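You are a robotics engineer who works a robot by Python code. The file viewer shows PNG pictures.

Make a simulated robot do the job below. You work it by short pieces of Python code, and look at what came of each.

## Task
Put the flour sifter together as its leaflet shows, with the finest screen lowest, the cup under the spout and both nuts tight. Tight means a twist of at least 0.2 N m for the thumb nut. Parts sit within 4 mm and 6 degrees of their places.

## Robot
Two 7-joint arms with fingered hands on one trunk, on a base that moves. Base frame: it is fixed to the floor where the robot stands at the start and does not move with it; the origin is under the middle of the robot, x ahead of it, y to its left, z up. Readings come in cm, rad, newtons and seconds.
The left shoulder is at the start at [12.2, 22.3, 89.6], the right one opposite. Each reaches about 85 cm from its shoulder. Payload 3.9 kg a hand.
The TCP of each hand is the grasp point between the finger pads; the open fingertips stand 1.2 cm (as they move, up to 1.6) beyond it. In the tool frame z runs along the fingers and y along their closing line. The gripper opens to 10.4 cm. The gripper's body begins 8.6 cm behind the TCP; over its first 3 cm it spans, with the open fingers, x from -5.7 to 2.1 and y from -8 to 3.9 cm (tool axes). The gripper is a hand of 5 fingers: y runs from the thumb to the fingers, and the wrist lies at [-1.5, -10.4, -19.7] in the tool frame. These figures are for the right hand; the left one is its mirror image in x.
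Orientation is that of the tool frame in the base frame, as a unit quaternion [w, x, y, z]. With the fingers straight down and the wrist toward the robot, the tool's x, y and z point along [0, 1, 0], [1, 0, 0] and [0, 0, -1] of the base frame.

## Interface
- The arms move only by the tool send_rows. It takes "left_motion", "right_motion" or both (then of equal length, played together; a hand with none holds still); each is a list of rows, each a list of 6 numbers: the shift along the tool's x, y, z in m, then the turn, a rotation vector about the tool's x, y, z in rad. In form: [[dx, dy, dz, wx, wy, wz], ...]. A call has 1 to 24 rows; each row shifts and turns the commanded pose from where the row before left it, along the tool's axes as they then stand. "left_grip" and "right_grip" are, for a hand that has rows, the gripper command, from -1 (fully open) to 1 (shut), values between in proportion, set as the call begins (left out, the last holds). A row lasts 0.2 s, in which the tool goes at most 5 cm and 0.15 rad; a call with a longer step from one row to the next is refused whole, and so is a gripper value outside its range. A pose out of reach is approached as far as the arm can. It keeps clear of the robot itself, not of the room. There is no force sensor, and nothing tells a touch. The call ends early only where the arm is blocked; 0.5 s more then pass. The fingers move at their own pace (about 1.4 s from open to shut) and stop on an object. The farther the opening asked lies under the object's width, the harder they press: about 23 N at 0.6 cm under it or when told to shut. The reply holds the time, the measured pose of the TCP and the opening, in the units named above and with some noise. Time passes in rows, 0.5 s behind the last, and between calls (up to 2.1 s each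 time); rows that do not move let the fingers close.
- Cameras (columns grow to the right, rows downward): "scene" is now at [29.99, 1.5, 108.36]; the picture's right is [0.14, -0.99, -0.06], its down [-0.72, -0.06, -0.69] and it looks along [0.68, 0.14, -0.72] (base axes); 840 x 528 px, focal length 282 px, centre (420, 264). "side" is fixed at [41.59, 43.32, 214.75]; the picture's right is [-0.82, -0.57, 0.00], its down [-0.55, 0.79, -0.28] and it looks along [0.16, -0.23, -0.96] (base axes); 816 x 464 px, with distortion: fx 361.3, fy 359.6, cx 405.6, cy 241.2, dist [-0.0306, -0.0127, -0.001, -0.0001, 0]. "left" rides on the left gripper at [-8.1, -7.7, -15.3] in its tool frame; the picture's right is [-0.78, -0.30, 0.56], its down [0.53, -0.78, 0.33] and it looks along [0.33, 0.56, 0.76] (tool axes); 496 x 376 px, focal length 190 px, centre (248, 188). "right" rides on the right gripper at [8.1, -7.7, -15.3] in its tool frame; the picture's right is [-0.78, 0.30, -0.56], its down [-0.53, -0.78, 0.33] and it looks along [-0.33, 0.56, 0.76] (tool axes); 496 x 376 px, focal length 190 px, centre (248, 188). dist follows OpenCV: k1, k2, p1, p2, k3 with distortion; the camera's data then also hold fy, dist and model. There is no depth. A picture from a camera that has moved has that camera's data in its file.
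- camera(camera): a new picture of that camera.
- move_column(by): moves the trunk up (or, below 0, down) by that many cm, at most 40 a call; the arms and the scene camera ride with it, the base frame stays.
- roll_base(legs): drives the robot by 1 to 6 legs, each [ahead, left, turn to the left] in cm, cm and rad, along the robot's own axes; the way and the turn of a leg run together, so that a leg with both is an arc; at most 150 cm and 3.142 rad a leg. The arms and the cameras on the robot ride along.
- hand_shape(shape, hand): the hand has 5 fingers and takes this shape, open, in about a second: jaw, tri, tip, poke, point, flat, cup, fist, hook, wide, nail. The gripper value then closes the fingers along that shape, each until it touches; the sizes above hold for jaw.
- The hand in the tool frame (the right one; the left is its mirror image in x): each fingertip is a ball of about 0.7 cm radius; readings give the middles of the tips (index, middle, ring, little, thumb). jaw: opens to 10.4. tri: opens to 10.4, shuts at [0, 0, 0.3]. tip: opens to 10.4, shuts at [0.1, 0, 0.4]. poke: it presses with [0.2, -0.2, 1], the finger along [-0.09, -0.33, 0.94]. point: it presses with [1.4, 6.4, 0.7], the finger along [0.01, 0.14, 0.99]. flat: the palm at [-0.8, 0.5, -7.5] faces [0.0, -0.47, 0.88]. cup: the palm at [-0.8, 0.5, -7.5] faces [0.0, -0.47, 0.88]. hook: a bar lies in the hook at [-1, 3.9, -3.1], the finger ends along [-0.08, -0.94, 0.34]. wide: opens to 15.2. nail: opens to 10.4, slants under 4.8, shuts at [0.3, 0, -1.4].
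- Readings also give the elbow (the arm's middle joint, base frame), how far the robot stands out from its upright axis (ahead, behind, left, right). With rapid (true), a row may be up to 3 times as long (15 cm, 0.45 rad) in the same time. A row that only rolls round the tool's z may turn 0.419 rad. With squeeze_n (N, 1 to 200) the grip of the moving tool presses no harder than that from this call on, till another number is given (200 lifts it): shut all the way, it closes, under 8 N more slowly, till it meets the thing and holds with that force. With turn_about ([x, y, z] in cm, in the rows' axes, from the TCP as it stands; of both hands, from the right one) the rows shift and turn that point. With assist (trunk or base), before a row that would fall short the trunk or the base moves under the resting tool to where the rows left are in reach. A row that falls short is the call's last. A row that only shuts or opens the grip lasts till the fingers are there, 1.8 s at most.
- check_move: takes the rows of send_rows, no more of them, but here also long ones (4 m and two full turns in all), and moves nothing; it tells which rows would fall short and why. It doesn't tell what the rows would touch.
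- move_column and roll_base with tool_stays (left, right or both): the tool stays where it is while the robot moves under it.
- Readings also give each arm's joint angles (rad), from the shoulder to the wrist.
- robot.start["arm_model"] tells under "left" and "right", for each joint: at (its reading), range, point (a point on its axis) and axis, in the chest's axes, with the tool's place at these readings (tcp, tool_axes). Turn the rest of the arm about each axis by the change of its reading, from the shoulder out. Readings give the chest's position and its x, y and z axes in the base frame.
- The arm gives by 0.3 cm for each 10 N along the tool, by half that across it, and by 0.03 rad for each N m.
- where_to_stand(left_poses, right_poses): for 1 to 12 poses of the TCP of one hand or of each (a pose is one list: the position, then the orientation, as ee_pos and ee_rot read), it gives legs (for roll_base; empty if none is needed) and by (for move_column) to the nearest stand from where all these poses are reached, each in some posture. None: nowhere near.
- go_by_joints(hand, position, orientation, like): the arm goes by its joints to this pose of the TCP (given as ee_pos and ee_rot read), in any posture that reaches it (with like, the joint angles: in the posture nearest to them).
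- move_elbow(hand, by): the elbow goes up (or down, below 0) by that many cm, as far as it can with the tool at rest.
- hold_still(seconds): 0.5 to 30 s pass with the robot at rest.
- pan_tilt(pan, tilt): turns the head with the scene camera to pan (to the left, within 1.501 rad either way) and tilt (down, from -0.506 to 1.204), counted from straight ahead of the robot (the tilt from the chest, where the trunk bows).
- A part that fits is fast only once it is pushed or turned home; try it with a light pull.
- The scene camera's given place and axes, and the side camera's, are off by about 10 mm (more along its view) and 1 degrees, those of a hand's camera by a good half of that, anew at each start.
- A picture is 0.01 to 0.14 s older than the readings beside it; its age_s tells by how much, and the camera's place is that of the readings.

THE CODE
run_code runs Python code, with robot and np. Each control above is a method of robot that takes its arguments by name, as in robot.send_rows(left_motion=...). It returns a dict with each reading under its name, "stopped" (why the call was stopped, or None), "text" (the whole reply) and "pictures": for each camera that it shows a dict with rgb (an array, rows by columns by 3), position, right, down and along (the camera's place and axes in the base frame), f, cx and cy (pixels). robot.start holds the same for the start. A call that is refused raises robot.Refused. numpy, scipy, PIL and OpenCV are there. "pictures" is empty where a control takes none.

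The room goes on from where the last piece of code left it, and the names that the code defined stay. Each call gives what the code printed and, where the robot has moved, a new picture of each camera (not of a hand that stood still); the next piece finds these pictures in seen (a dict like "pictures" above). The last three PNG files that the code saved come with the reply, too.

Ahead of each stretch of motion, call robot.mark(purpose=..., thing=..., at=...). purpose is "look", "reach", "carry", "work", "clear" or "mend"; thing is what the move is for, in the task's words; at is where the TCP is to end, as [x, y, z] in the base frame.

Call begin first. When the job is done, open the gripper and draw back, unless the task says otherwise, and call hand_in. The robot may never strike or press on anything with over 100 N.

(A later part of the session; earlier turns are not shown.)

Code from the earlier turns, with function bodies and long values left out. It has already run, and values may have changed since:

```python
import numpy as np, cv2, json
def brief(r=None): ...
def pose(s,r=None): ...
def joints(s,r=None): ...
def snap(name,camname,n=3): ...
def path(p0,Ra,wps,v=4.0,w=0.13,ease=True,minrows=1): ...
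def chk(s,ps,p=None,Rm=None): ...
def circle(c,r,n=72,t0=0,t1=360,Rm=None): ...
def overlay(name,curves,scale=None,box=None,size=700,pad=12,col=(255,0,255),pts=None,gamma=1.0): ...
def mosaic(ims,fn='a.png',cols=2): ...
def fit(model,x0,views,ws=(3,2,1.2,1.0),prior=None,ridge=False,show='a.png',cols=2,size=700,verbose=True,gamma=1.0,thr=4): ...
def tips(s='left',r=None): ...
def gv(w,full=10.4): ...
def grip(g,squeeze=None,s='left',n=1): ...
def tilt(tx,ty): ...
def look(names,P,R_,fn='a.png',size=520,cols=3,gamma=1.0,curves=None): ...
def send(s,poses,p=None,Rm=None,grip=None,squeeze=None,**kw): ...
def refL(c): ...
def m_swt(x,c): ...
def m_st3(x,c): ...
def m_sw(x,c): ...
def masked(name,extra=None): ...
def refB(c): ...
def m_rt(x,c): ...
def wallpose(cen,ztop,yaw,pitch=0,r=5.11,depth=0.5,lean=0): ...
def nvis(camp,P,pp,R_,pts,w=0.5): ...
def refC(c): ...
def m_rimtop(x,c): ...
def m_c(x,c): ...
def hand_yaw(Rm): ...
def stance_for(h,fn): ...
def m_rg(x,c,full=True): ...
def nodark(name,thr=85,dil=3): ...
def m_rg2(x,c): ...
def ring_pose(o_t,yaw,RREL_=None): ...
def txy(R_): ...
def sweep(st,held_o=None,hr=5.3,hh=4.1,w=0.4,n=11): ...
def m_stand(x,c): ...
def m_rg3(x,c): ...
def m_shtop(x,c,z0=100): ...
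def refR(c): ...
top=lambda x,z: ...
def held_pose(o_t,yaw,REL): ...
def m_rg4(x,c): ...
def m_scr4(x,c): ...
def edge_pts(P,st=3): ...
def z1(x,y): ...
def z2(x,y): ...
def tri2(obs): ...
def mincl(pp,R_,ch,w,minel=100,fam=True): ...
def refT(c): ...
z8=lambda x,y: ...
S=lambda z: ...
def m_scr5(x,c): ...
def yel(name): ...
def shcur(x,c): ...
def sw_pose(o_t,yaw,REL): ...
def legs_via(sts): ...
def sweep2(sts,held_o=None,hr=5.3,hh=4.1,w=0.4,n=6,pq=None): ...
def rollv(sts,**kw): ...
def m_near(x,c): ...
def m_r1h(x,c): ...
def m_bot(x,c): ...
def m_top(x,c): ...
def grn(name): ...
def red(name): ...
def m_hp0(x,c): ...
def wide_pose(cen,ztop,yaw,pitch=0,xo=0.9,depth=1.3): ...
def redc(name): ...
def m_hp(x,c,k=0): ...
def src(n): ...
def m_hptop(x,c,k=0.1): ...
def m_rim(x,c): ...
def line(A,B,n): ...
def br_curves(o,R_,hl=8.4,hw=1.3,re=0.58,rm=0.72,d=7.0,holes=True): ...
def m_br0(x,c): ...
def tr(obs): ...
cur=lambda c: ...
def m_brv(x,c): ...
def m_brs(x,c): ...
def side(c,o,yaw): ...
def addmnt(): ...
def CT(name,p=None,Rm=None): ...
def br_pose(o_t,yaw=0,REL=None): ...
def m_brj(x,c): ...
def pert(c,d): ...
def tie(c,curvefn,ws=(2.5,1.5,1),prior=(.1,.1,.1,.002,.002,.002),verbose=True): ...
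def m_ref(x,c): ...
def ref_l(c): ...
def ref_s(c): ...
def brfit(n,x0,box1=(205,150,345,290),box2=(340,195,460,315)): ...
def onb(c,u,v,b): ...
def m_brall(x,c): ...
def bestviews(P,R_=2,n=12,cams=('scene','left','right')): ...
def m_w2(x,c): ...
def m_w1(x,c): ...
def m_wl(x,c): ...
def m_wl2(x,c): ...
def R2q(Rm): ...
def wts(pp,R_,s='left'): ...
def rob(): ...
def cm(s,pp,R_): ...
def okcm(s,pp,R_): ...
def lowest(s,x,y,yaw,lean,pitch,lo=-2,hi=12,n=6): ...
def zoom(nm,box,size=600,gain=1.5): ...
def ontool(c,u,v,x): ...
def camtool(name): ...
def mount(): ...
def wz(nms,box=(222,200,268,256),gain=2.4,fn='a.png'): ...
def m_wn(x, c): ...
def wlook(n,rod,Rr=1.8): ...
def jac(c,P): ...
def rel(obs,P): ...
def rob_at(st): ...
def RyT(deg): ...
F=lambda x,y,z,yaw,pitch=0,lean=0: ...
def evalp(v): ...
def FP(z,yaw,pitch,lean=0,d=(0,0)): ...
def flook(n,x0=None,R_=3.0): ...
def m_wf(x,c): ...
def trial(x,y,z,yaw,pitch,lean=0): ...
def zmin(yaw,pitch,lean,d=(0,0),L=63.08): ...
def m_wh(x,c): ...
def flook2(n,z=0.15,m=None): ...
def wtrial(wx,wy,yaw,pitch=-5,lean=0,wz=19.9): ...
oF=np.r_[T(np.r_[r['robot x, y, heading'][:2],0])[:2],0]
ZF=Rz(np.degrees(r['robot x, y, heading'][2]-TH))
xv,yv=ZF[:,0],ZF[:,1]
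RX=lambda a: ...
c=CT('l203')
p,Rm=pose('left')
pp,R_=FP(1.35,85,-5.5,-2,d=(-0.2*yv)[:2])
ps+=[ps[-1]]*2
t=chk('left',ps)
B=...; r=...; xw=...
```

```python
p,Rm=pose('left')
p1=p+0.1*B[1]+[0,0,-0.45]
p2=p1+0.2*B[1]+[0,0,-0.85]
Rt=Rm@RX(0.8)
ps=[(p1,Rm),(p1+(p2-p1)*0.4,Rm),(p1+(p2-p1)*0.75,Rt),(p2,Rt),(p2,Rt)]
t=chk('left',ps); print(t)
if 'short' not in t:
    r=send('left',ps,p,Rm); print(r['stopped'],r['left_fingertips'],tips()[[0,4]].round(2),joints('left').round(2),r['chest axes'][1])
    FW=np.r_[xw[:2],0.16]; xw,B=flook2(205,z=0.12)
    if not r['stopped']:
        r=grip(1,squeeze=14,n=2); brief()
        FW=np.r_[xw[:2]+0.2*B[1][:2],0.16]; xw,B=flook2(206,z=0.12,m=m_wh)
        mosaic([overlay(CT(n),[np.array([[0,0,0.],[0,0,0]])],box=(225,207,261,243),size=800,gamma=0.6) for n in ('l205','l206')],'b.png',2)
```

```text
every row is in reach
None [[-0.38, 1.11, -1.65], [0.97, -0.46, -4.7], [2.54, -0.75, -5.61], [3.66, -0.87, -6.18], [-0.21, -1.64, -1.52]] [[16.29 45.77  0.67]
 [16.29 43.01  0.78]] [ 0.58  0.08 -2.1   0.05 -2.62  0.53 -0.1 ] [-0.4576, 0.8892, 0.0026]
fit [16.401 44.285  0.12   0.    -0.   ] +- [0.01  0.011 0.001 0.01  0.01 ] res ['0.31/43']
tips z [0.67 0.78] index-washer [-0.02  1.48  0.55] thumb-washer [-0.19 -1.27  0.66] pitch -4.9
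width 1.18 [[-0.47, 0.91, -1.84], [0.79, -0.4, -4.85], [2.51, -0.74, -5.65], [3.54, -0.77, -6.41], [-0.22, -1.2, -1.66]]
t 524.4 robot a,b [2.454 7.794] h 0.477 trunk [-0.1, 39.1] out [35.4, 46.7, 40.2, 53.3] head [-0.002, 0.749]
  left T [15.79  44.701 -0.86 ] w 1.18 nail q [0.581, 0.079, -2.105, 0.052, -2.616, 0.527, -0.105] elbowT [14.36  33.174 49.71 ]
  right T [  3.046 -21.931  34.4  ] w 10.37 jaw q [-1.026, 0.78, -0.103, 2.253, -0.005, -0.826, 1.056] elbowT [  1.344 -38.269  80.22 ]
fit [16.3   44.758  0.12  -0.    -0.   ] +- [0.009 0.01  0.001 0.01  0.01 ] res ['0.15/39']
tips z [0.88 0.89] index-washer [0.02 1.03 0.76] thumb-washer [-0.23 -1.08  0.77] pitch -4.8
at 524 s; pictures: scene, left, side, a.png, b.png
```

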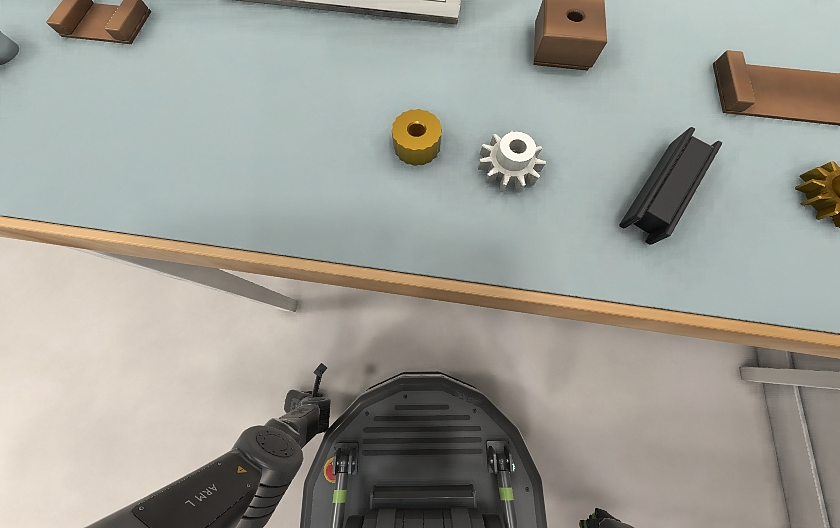

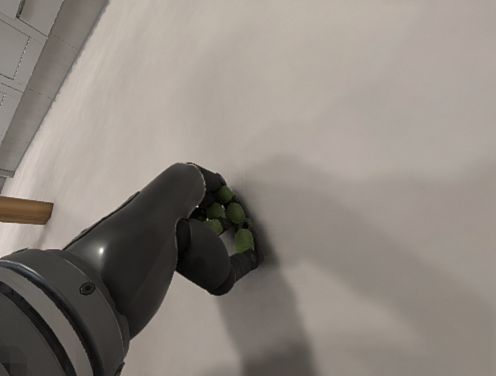

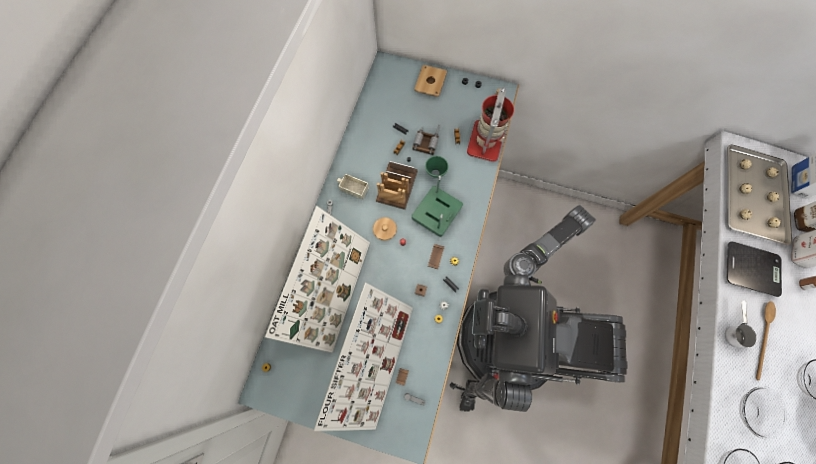

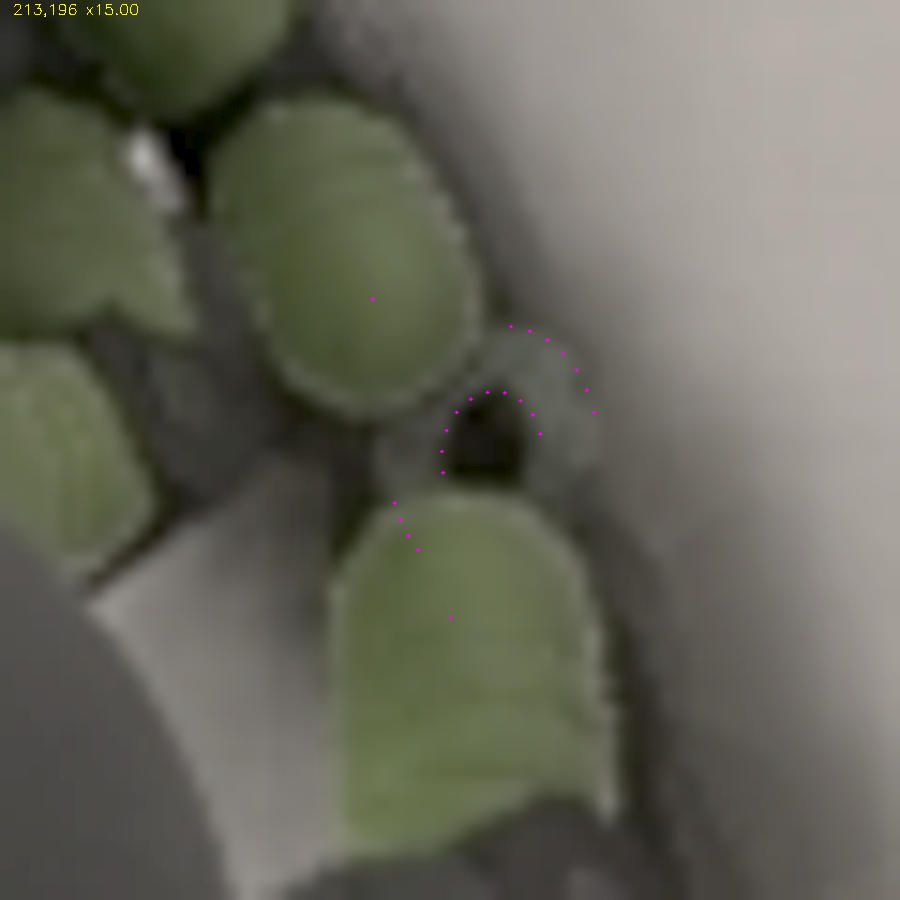

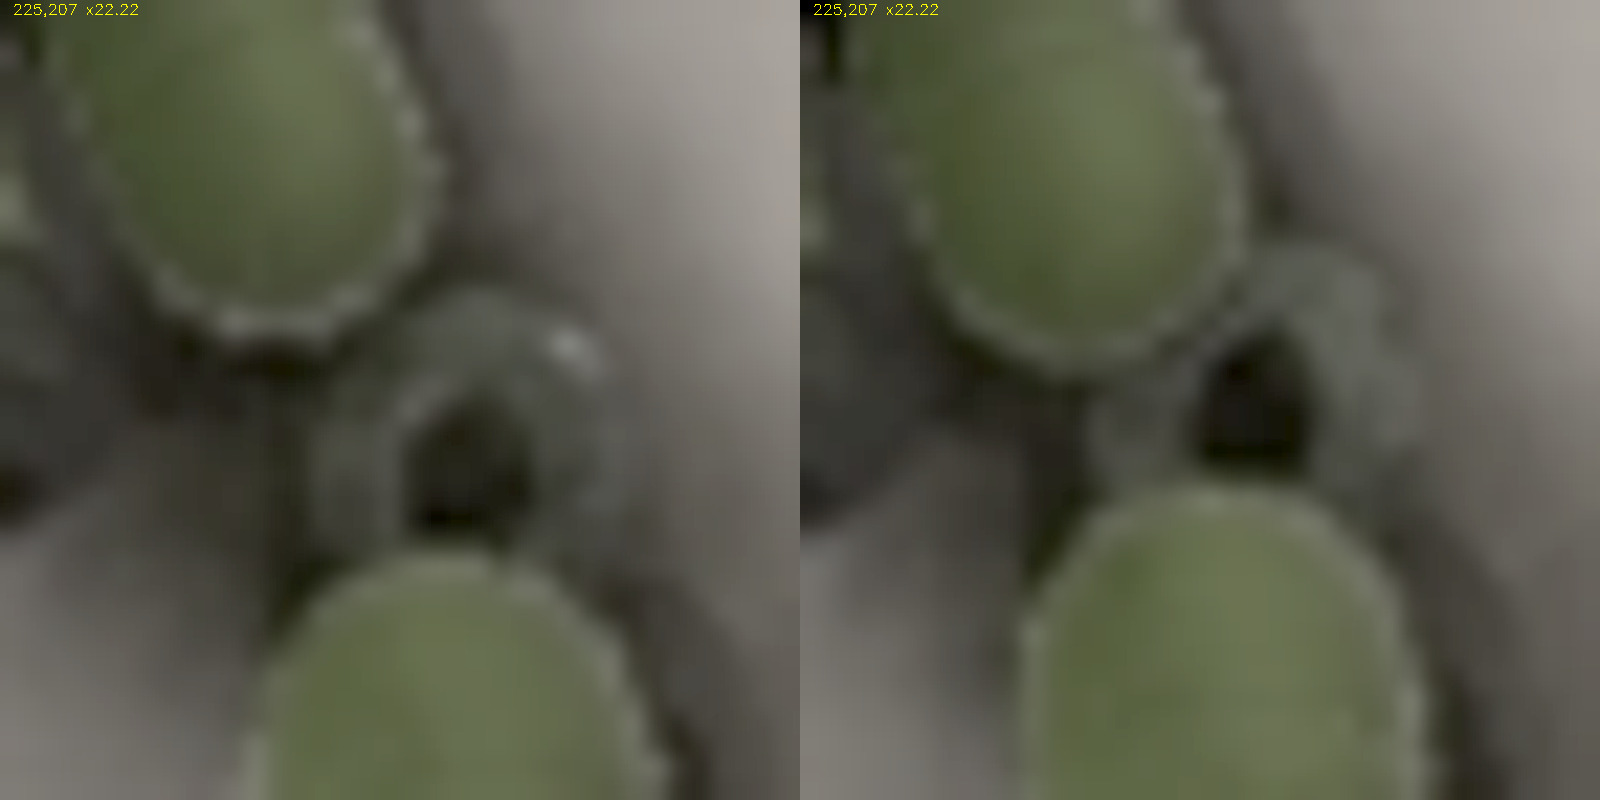

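```python
p,Rm=pose('left')
ps=[(p+0.3*B[1]+[0,0,z],Rm) for z in (0.8,1.6,2.0)]
r=send('left',ps,p,Rm); brief(); print(r['left_fingertips'],tips()[[0,4]].round(2))
snap('l207','left',16); c=CT('l207'); p,Rm=pose('left')
look([c],p+Rm@np.array([-0.2,-0.2,-0.9]),2.2,size=900,cols=1,gamma=0.6)
```

```text
t 525.6 robot a,b [2.464 7.791] h 0.477 trunk [-0.1, 39.1] out [35.5, 46.7, 39.6, 53.2] head [-0.002, 0.749]
  left T [15.939 44.515  0.83 ] w 0.02 nail q [0.764, 0.298, -2.262, 0.627, -2.697, 0.75, 0.145] elbowT [18.658 41.155 51.12 ]
  right T [  3.201 -21.909  34.46 ] w 10.37 jaw q [-1.028, 0.782, -0.101, 2.251, -0.003, -0.824, 1.056] elbowT [  1.325 -38.136  80.22 ]
[[-0.45, 0.49, -1.47], [0.79, -0.4, -4.85], [2.51, -0.74, -5.65], [3.55, -0.85, -6.29], [-0.25, -0.63, -1.56]] [[16.41 45.19  2.22]
 [16.28 44.08  2.44]]
at 526 s; pictures: scene, left, side, a.png
```

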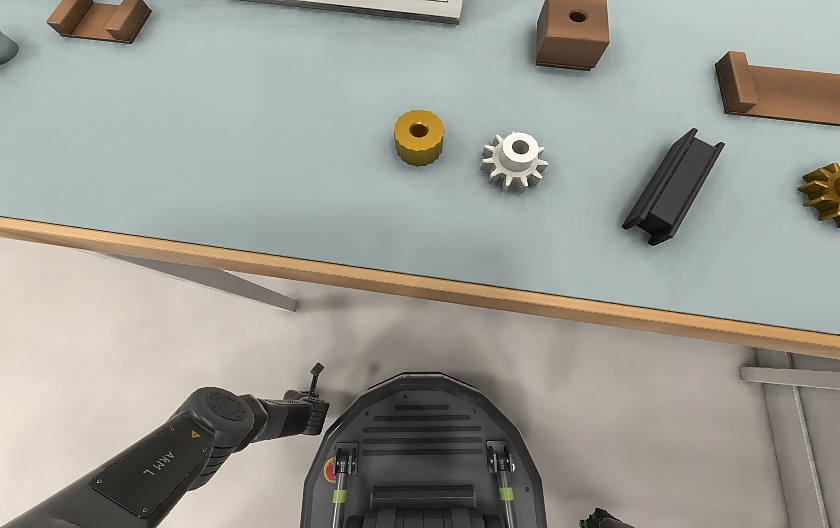

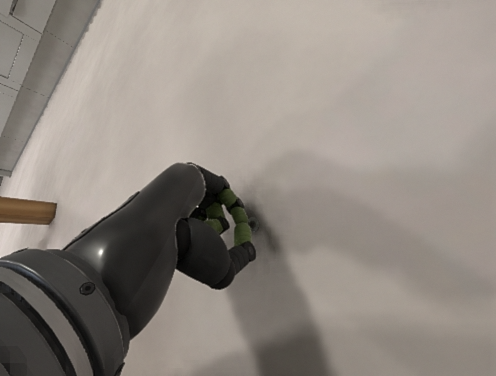

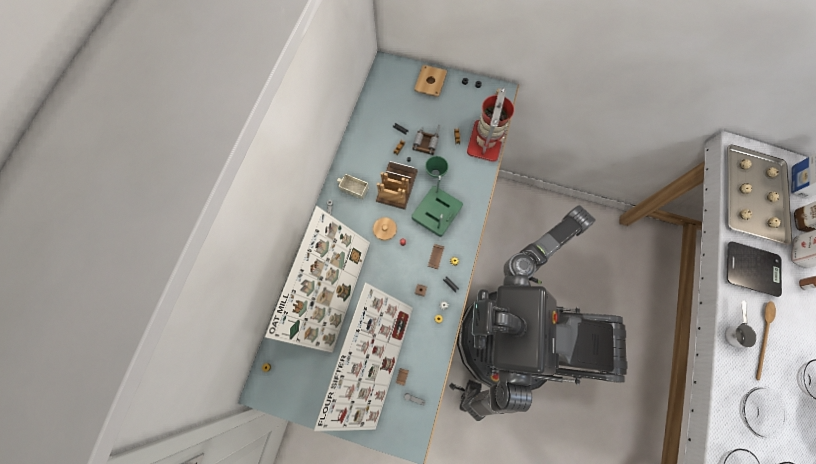

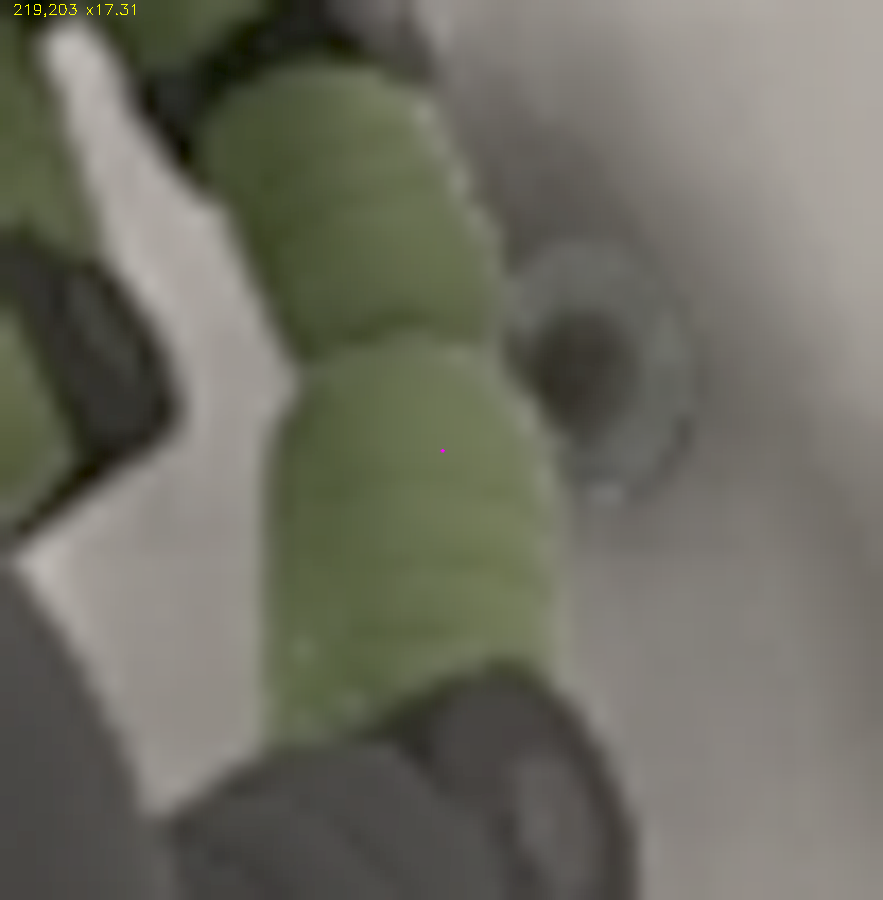

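```python
c=CT('l207'); x=fit(m_wf,np.r_[16.2,45.2,0.12],[c],ws=(5,4,3,2,1.2,1),prior=[.5,.5,.001],show=None,thr=1.5)
FW=np.r_[x[:2],0.16]; print('robot frame',(ZF.T@(FW-oF)).round(2))
pp,R_=FP(1.45,85,-5.0,-2,d=(-0.65*yv)[:2])
ps=path(*pose('left'),[(pp,R_)],v=0.5); ps+=[ps[-1]]*2
t=chk('left',ps); print(t)
if 'short' not in t:
    r=send('left',ps,grip=gv(2.5)); brief(); print(r['left_fingertips'])
    xw,B=flook2(208,z=0.12)
```

```text
fit [16.327 44.964  0.12 ] +- [0.011 0.009 0.001] res ['0.30/55']
robot frame [19.47 34.58  0.16]
every row is in reach
t 526.5 robot a,b [2.454 7.794] h 0.477 trunk [-0.1, 39.1] out [35.5, 46.7, 40.5, 53.2] head [-0.002, 0.749]
  left T [16.132 44.398 -0.06 ] w 2.56 nail q [0.71, 0.225, -2.244, 0.463, -2.653, 0.716, 0.101] elbowT [17.436 38.526 50.7  ]
  right T [  3.201 -21.909  34.45 ] w 10.37 jaw q [-1.028, 0.782, -0.103, 2.251, -0.003, -0.824, 1.056] elbowT [  1.388 -38.199  80.49 ]
[[-0.2, 2.09, -1.35], [0.93, -0.42, -4.68], [2.47, -0.76, -5.53], [3.61, -0.78, -6.2], [-0.26, -1.94, -1.52]]
fit [16.325 44.968  0.12  -0.    -0.   ] +- [0.008 0.016 0.001 0.01  0.01 ] res ['0.22/46']
tips z [1.11 1.6 ] index-washer [0.01 1.64 0.99] thumb-washer [ 0.07 -2.37  1.48] pitch -4.7
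at 527 s; pictures: scene, left, side, a.png
```

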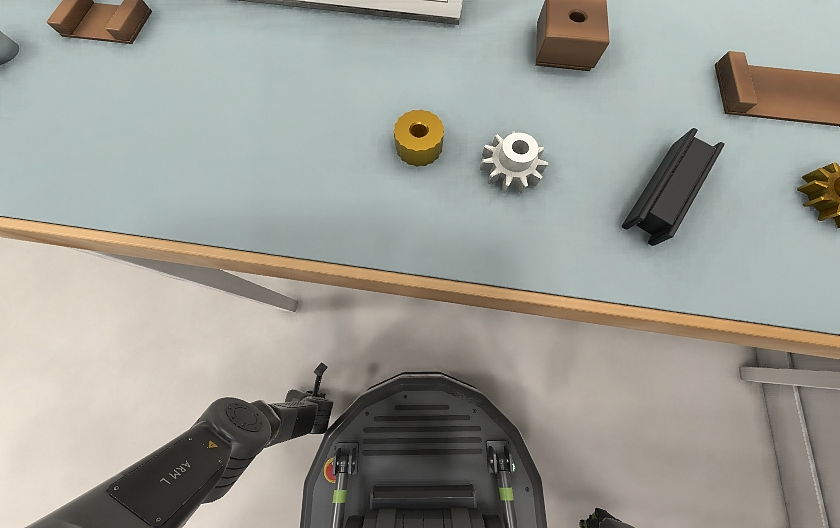

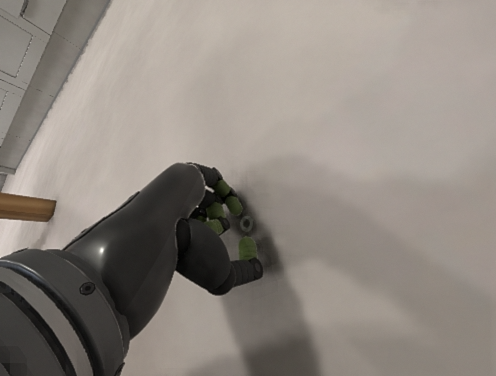

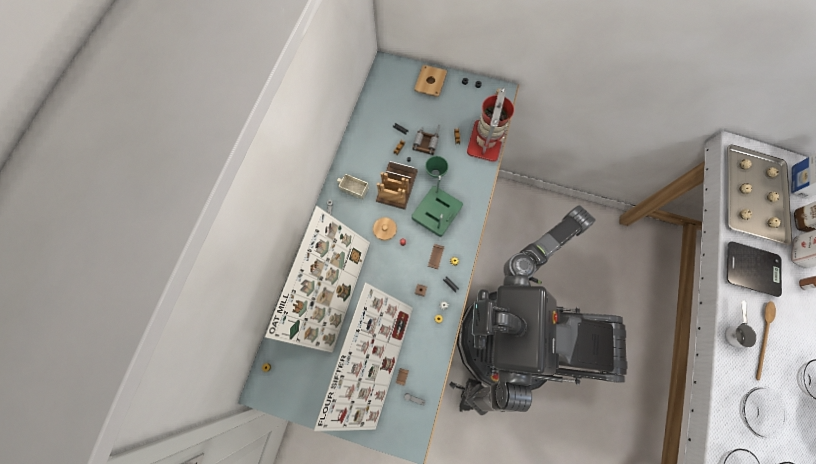

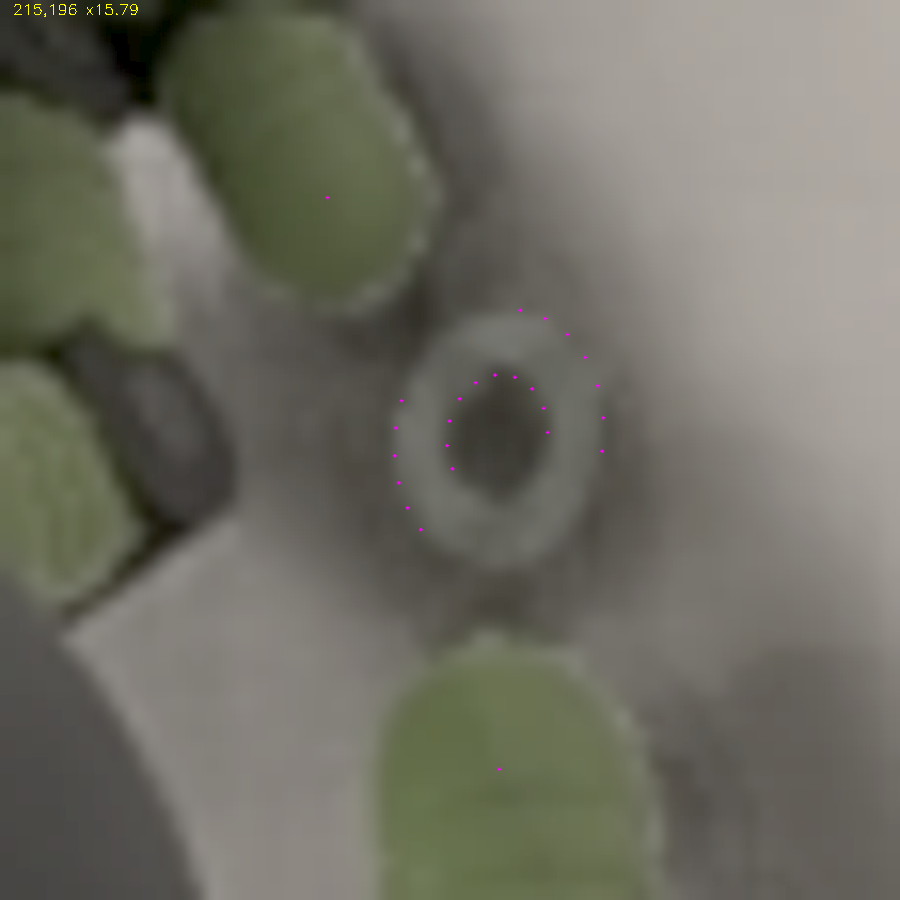

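```python
p,Rm=pose('left')
p1=p-0.4*B[1]+[0,0,-0.36]
p2=p1+0.0*B[1]+[0,0,-0.62]
ps=[(p-0.35*B[1]+[0,0,-0.1],Rm),(p1,Rm),(p1+(p2-p1)*0.5,Rm),(p2,Rm),(p2,Rm)]
t=chk('left',ps); print(t)
if 'short' not in t:
    r=send('left',ps,p,Rm); print(r['stopped'],r['left_fingertips'],tips()[[0,4]].round(2),joints('left').round(2),r['chest axes'][1],pose('left')[0].round(2),p2.round(2))
    FW=np.r_[xw[:2],0.16]; xw,B=flook2(209,z=0.12)
    if not r['stopped']:
        r=grip(1,squeeze=2,n=2); brief()
        FW=np.r_[xw[:2],0.16]; xw,B=flook2(210,z=0.12,m=m_wh)
        mosaic([overlay(CT(n),[np.array([[0,0,0.],[0,0,0]])],box=(225,205,263,243),size=800,gamma=0.6) for n in ('l209','l210')],'b.png',2)
```

```text
every row is in reach
None [[-0.25, 1.71, -1.55], [0.96, -0.46, -4.69], [2.47, -0.76, -5.53], [3.61, -0.78, -6.2], [-0.26, -1.94, -1.52]] [[16.26 46.07  0.73]
 [16.53 42.44  0.93]] [ 0.59  0.06 -2.23  0.05 -2.49  0.56 -0.09] [-0.4576, 0.8891, 0.0022] [16.09 44.25 -0.7 ] [16.16 44.   -1.04]
fit [16.243 44.736  0.12  -0.    -0.   ] +- [0.008 0.013 0.001 0.01  0.01 ] res ['0.18/46']
tips z [0.73 0.93] index-washer [0.11 1.33 0.61] thumb-washer [ 0.12 -2.31  0.81] pitch -3.6
width 1.49 [[-0.27, 1.32, -1.6], [0.9, -0.33, -5.07], [2.46, -0.75, -5.78], [3.62, -0.7, -6.42], [-0.29, -1.22, -1.47]]
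t 529.8 robot a,b [2.454 7.794] h 0.477 trunk [-0.1, 39.1] out [35.4, 46.7, 40.3, 53.3] head [-0.002, 0.749]
  left T [16.138 44.733 -0.7  ] w 1.49 nail q [0.588, 0.068, -2.231, 0.056, -2.487, 0.553, -0.093] elbowT [14.073 32.943 49.75 ]
  right T [  3.144 -21.985  34.46 ] w 10.37 jaw q [-1.026, 0.78, -0.103, 2.251, -0.003, -0.824, 1.056] elbowT [  1.221 -38.038  80.22 ]
fit [16.108 44.412  0.12  -0.     0.   ] +- [0.011 0.013 0.001 0.01  0.01 ] res ['0.31/35']
tips z [0.8  0.84] index-washer [0.37 1.74 0.68] thumb-washer [ 0.39 -0.8   0.72] pitch -3.8
at 531 s; pictures: scene, left, side, a.png, b.png
```

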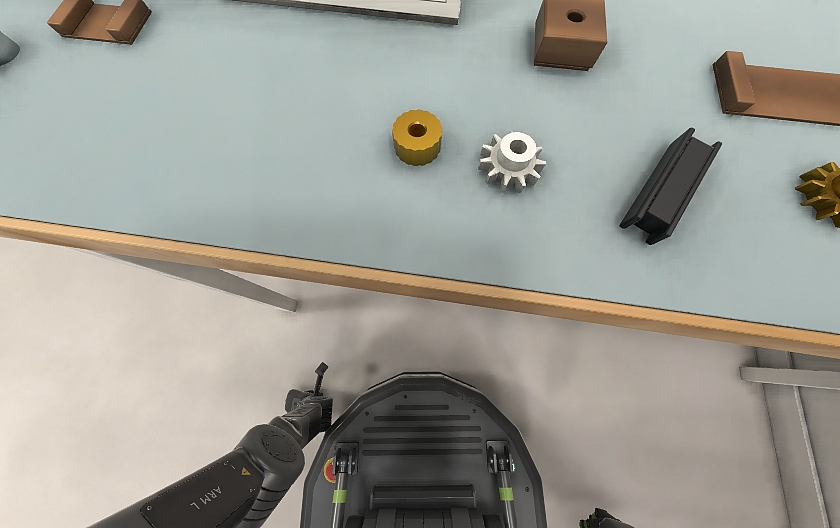

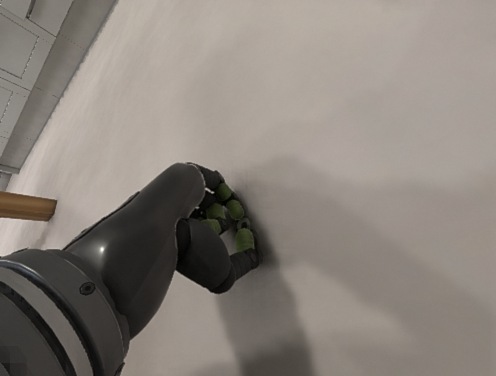

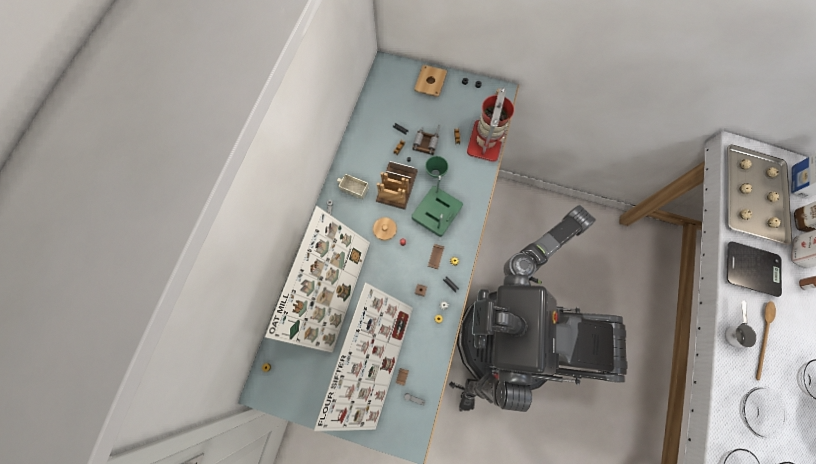

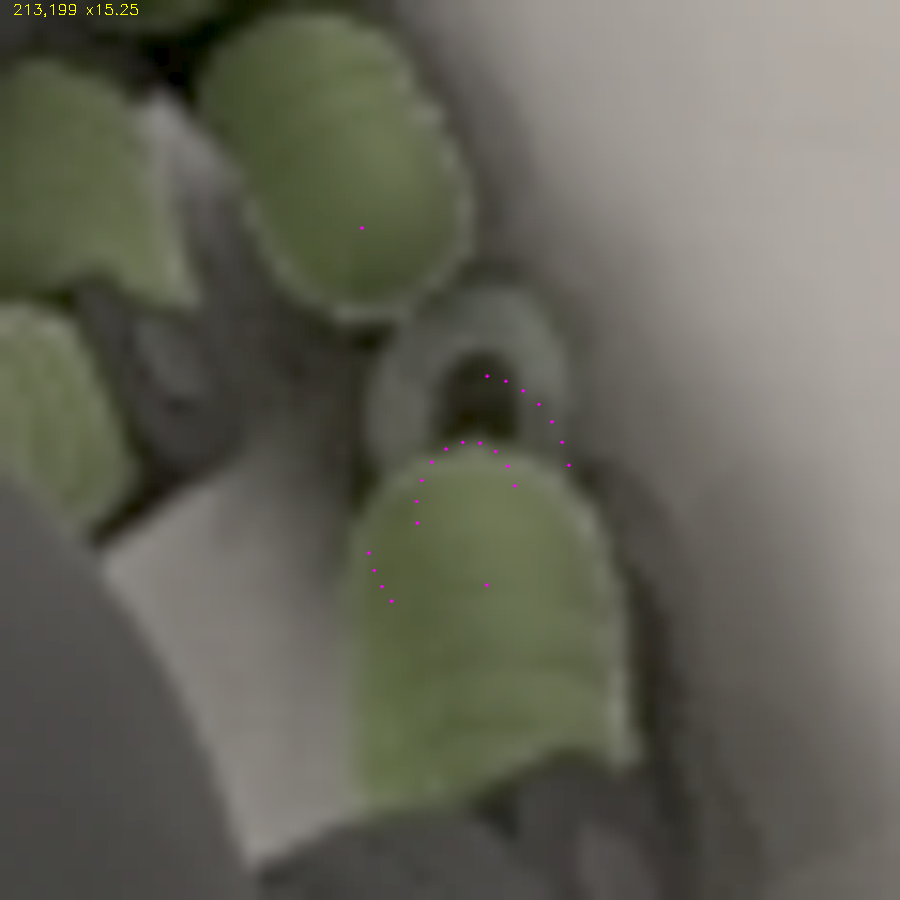

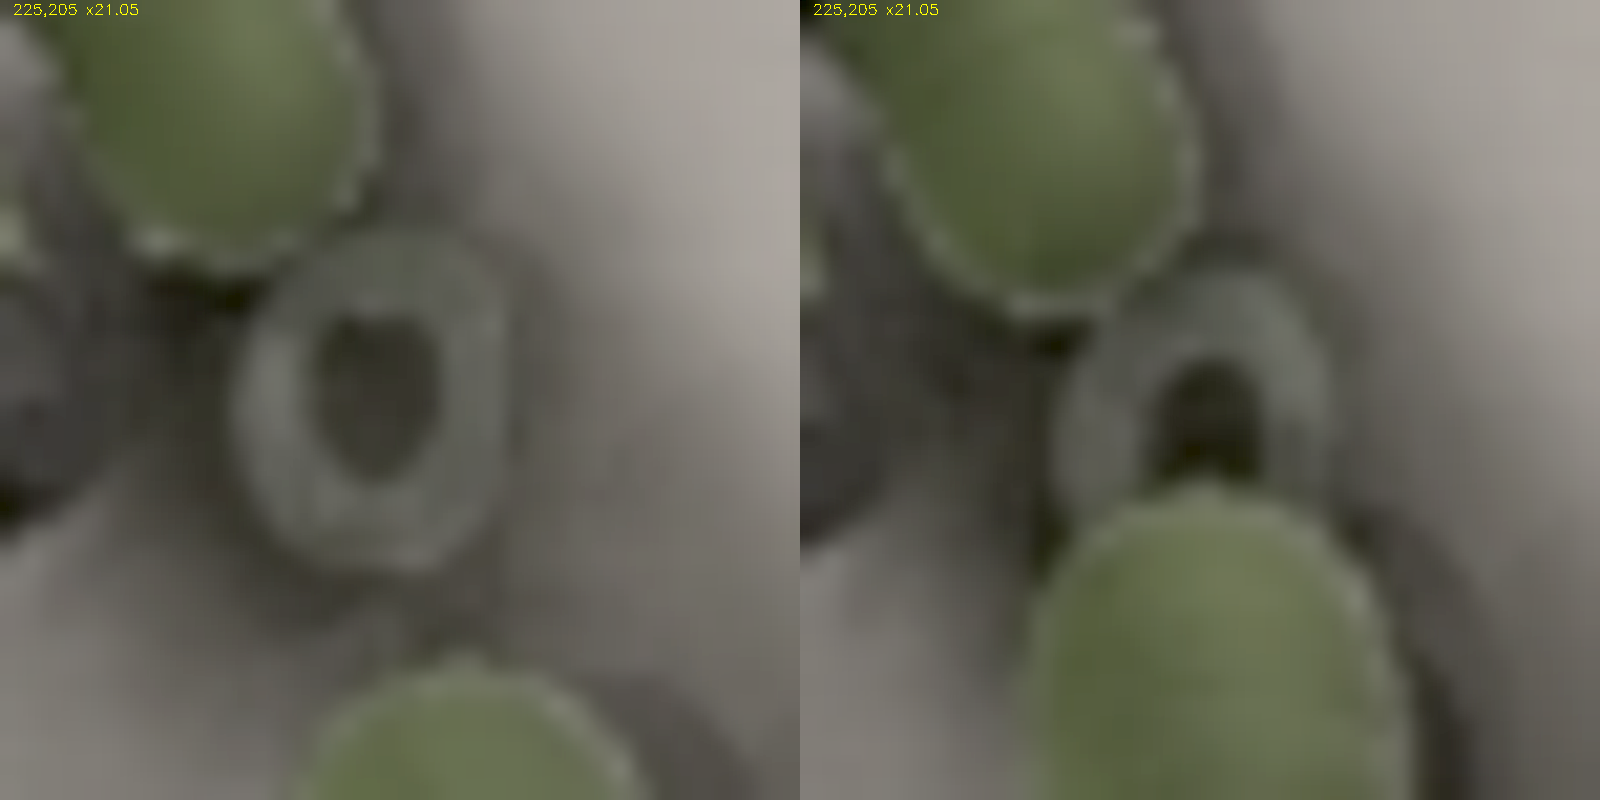

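```python
FW=np.array([16.3,44.9,0.16])
def m_wh2(x,c):
    o=x[:3]; R_=tilt(x[3],x[4]); p_,Rm_=c['tool']; y=R_.T@Rm_[:,1]; a0=np.degrees(np.arctan2(y[1],y[0]))
    return [circle(o,0.83,16,a0-100,a0-10,R_),circle(o,0.83,12,a0+40,a0+115,R_),circle(o,0.40,20,a0-90,a0+90,R_)]
snap('l211','left',16); c=CT('l211'); p,Rm=pose('left'); c['tool']=(p,Rm); tp=tips()[[0,4]]
xw=fit(m_wh2,np.r_[16.35,44.85,0.12,0,0],[c],ws=(2,1.2,1),prior=[.5,.5,.001,.01,.01],show=None,thr=1.0)
print('index-washer',(B@(tp[0]-xw[:3])).round(2),'thumb-washer',(B@(tp[1]-xw[:3])).round(2))
look([c],(xw[:3]+tp.mean(0))/2,2.0,size=900,cols=1,gamma=0.6,curves=lambda c:[k[::2] for k in m_wh2(xw,c)]+[tp])
r=robot.camera(camera='left'); print({k:r[k] for k in r if k.startswith('left')})
```

```text
fit [16.361 44.92   0.12   0.    -0.   ] +- [0.009 0.01  0.001 0.01  0.01 ] res ['0.19/48']
index-washer [0.08 1.25 0.68] thumb-washer [ 0.1  -1.29  0.72]
{}
at 537 s; pictures: a.png
```

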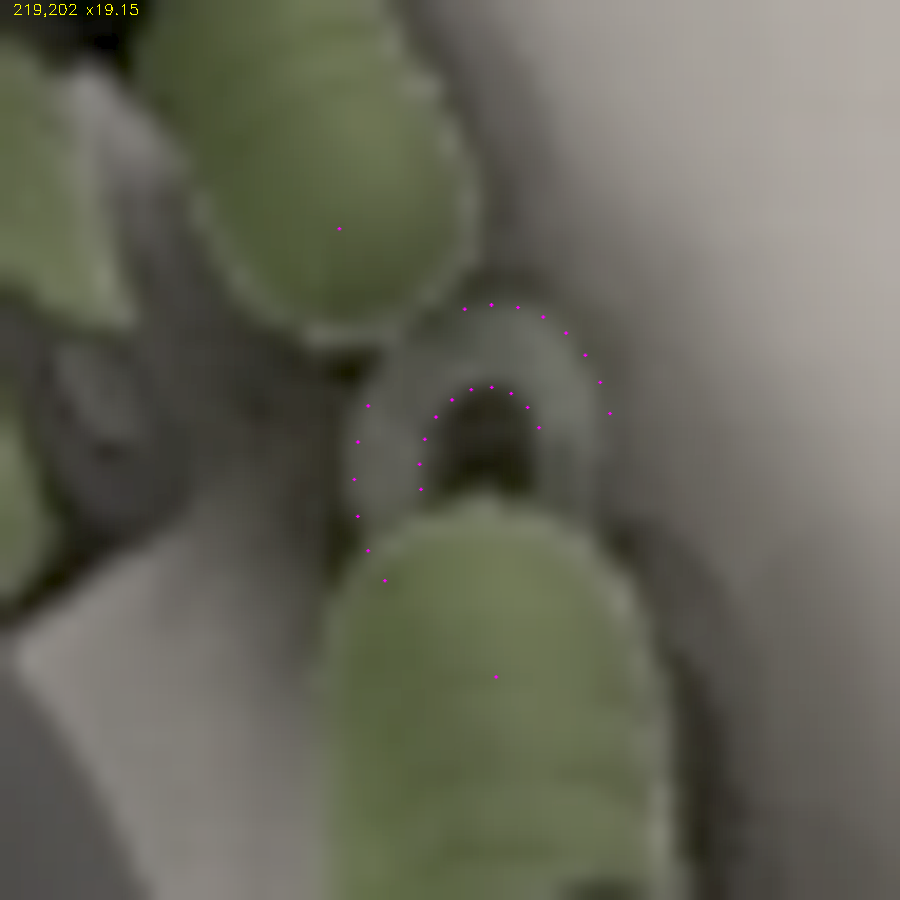

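```python
p,Rm=pose('left')
zs=(0.06,0.12,0.18,0.24,0.3,0.36,0.42,0.48,0.54,0.6,0.68,0.8,1.0,1.3,1.6)
ps=[(p+0.55*B[1]*min(1,z/0.55)+[0,0,z],Rm@RX(-1.0*min(1,z/0.55))) for z in zs]
t=chk('left',ps); print(t)
r=send('left',ps,p,Rm); brief(); print(r['left_fingertips'],tips()[[0,4]].round(2))
snap('l212','left',8); c=CT('l212'); p,Rm=pose('left')
look([c],p+Rm@np.array([-0.2,-0.2,-0.9]),2.2,size=900,cols=1,gamma=0.6)
```

```text
every row is in reach
t 542.8 robot a,b [2.454 7.794] h 0.477 trunk [-0.1, 39.1] out [35.5, 46.7, 39.4, 53.2] head [-0.002, 0.749]
  left T [15.968 44.663  0.59 ] w 0.0 nail q [0.752, 0.244, -2.318, 0.55, -2.616, 0.763, 0.141] elbowT [18.738 39.558 51.02 ]
  right T [  3.153 -21.956  34.49 ] w 10.37 jaw q [-1.028, 0.782, -0.103, 2.251, -0.003, -0.824, 1.056] elbowT [  1.667 -38.25   80.34 ]
[[-0.48, 0.48, -1.33], [0.77, -0.35, -4.9], [2.36, -0.65, -5.73], [3.57, -0.83, -6.34], [-0.3, -0.73, -1.52]] [[16.46 45.26  1.87]
 [16.37 44.06  2.14]]
at 543 s; pictures: scene, left, side, a.png
```

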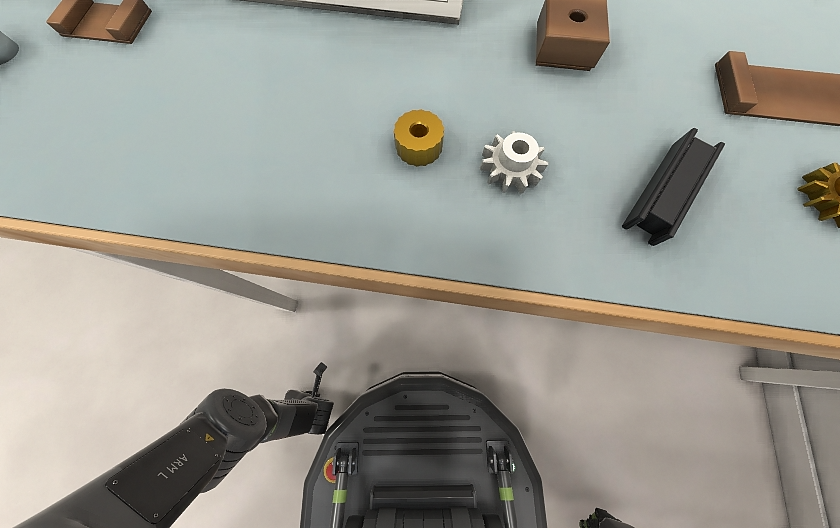

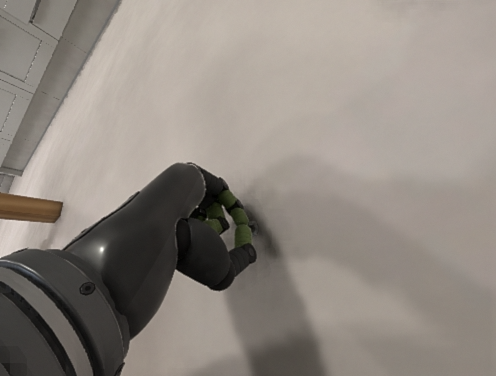

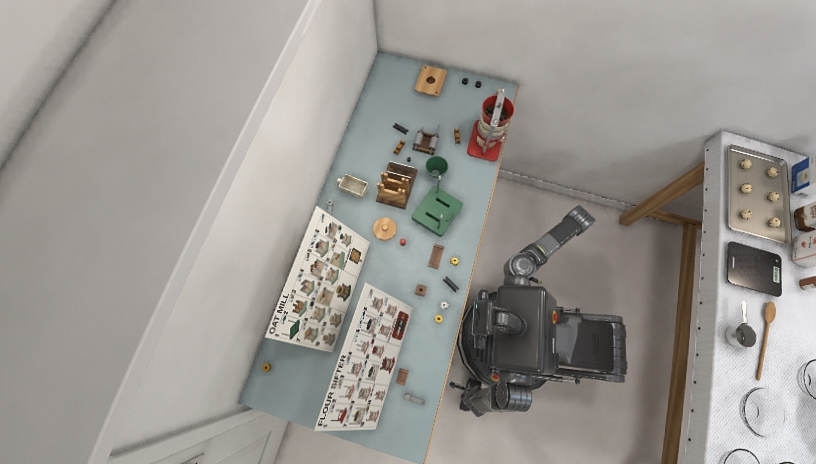

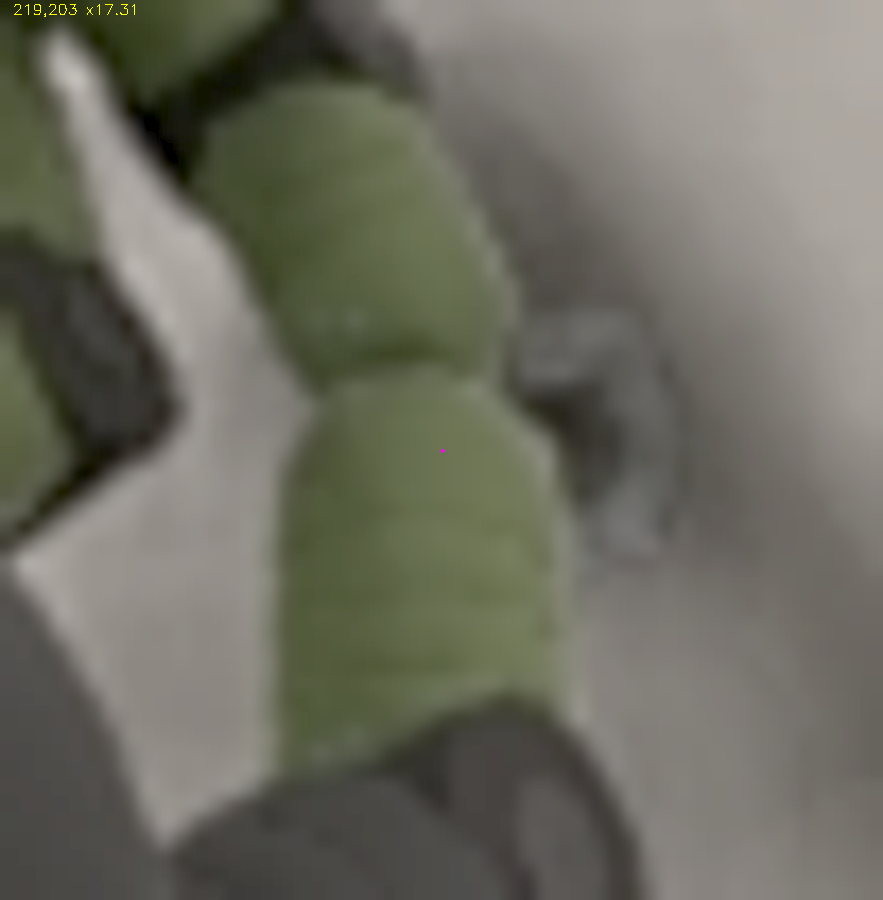

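```python
ims=[]
for n in ['l160','l161','l162','l169','l146','l147']:
    ims.append(overlay(CT(n),[np.array([[0,0,0.],[0,0,0]])],box=(200,170,290,275),size=700,gamma=0.6))
mosaic(ims,'a.png',3)
c=CT('l212'); x=fit(m_wf,np.r_[16.3,44.9,0.12],[c],ws=(4,3,2,1.2,1),prior=[.5,.5,.001],show=None,thr=1.5)
```

```text
fit [16.179 44.701  0.12 ] +- [0.01  0.009 0.001] res ['0.30/55']
at 543 s; pictures: a.png
```

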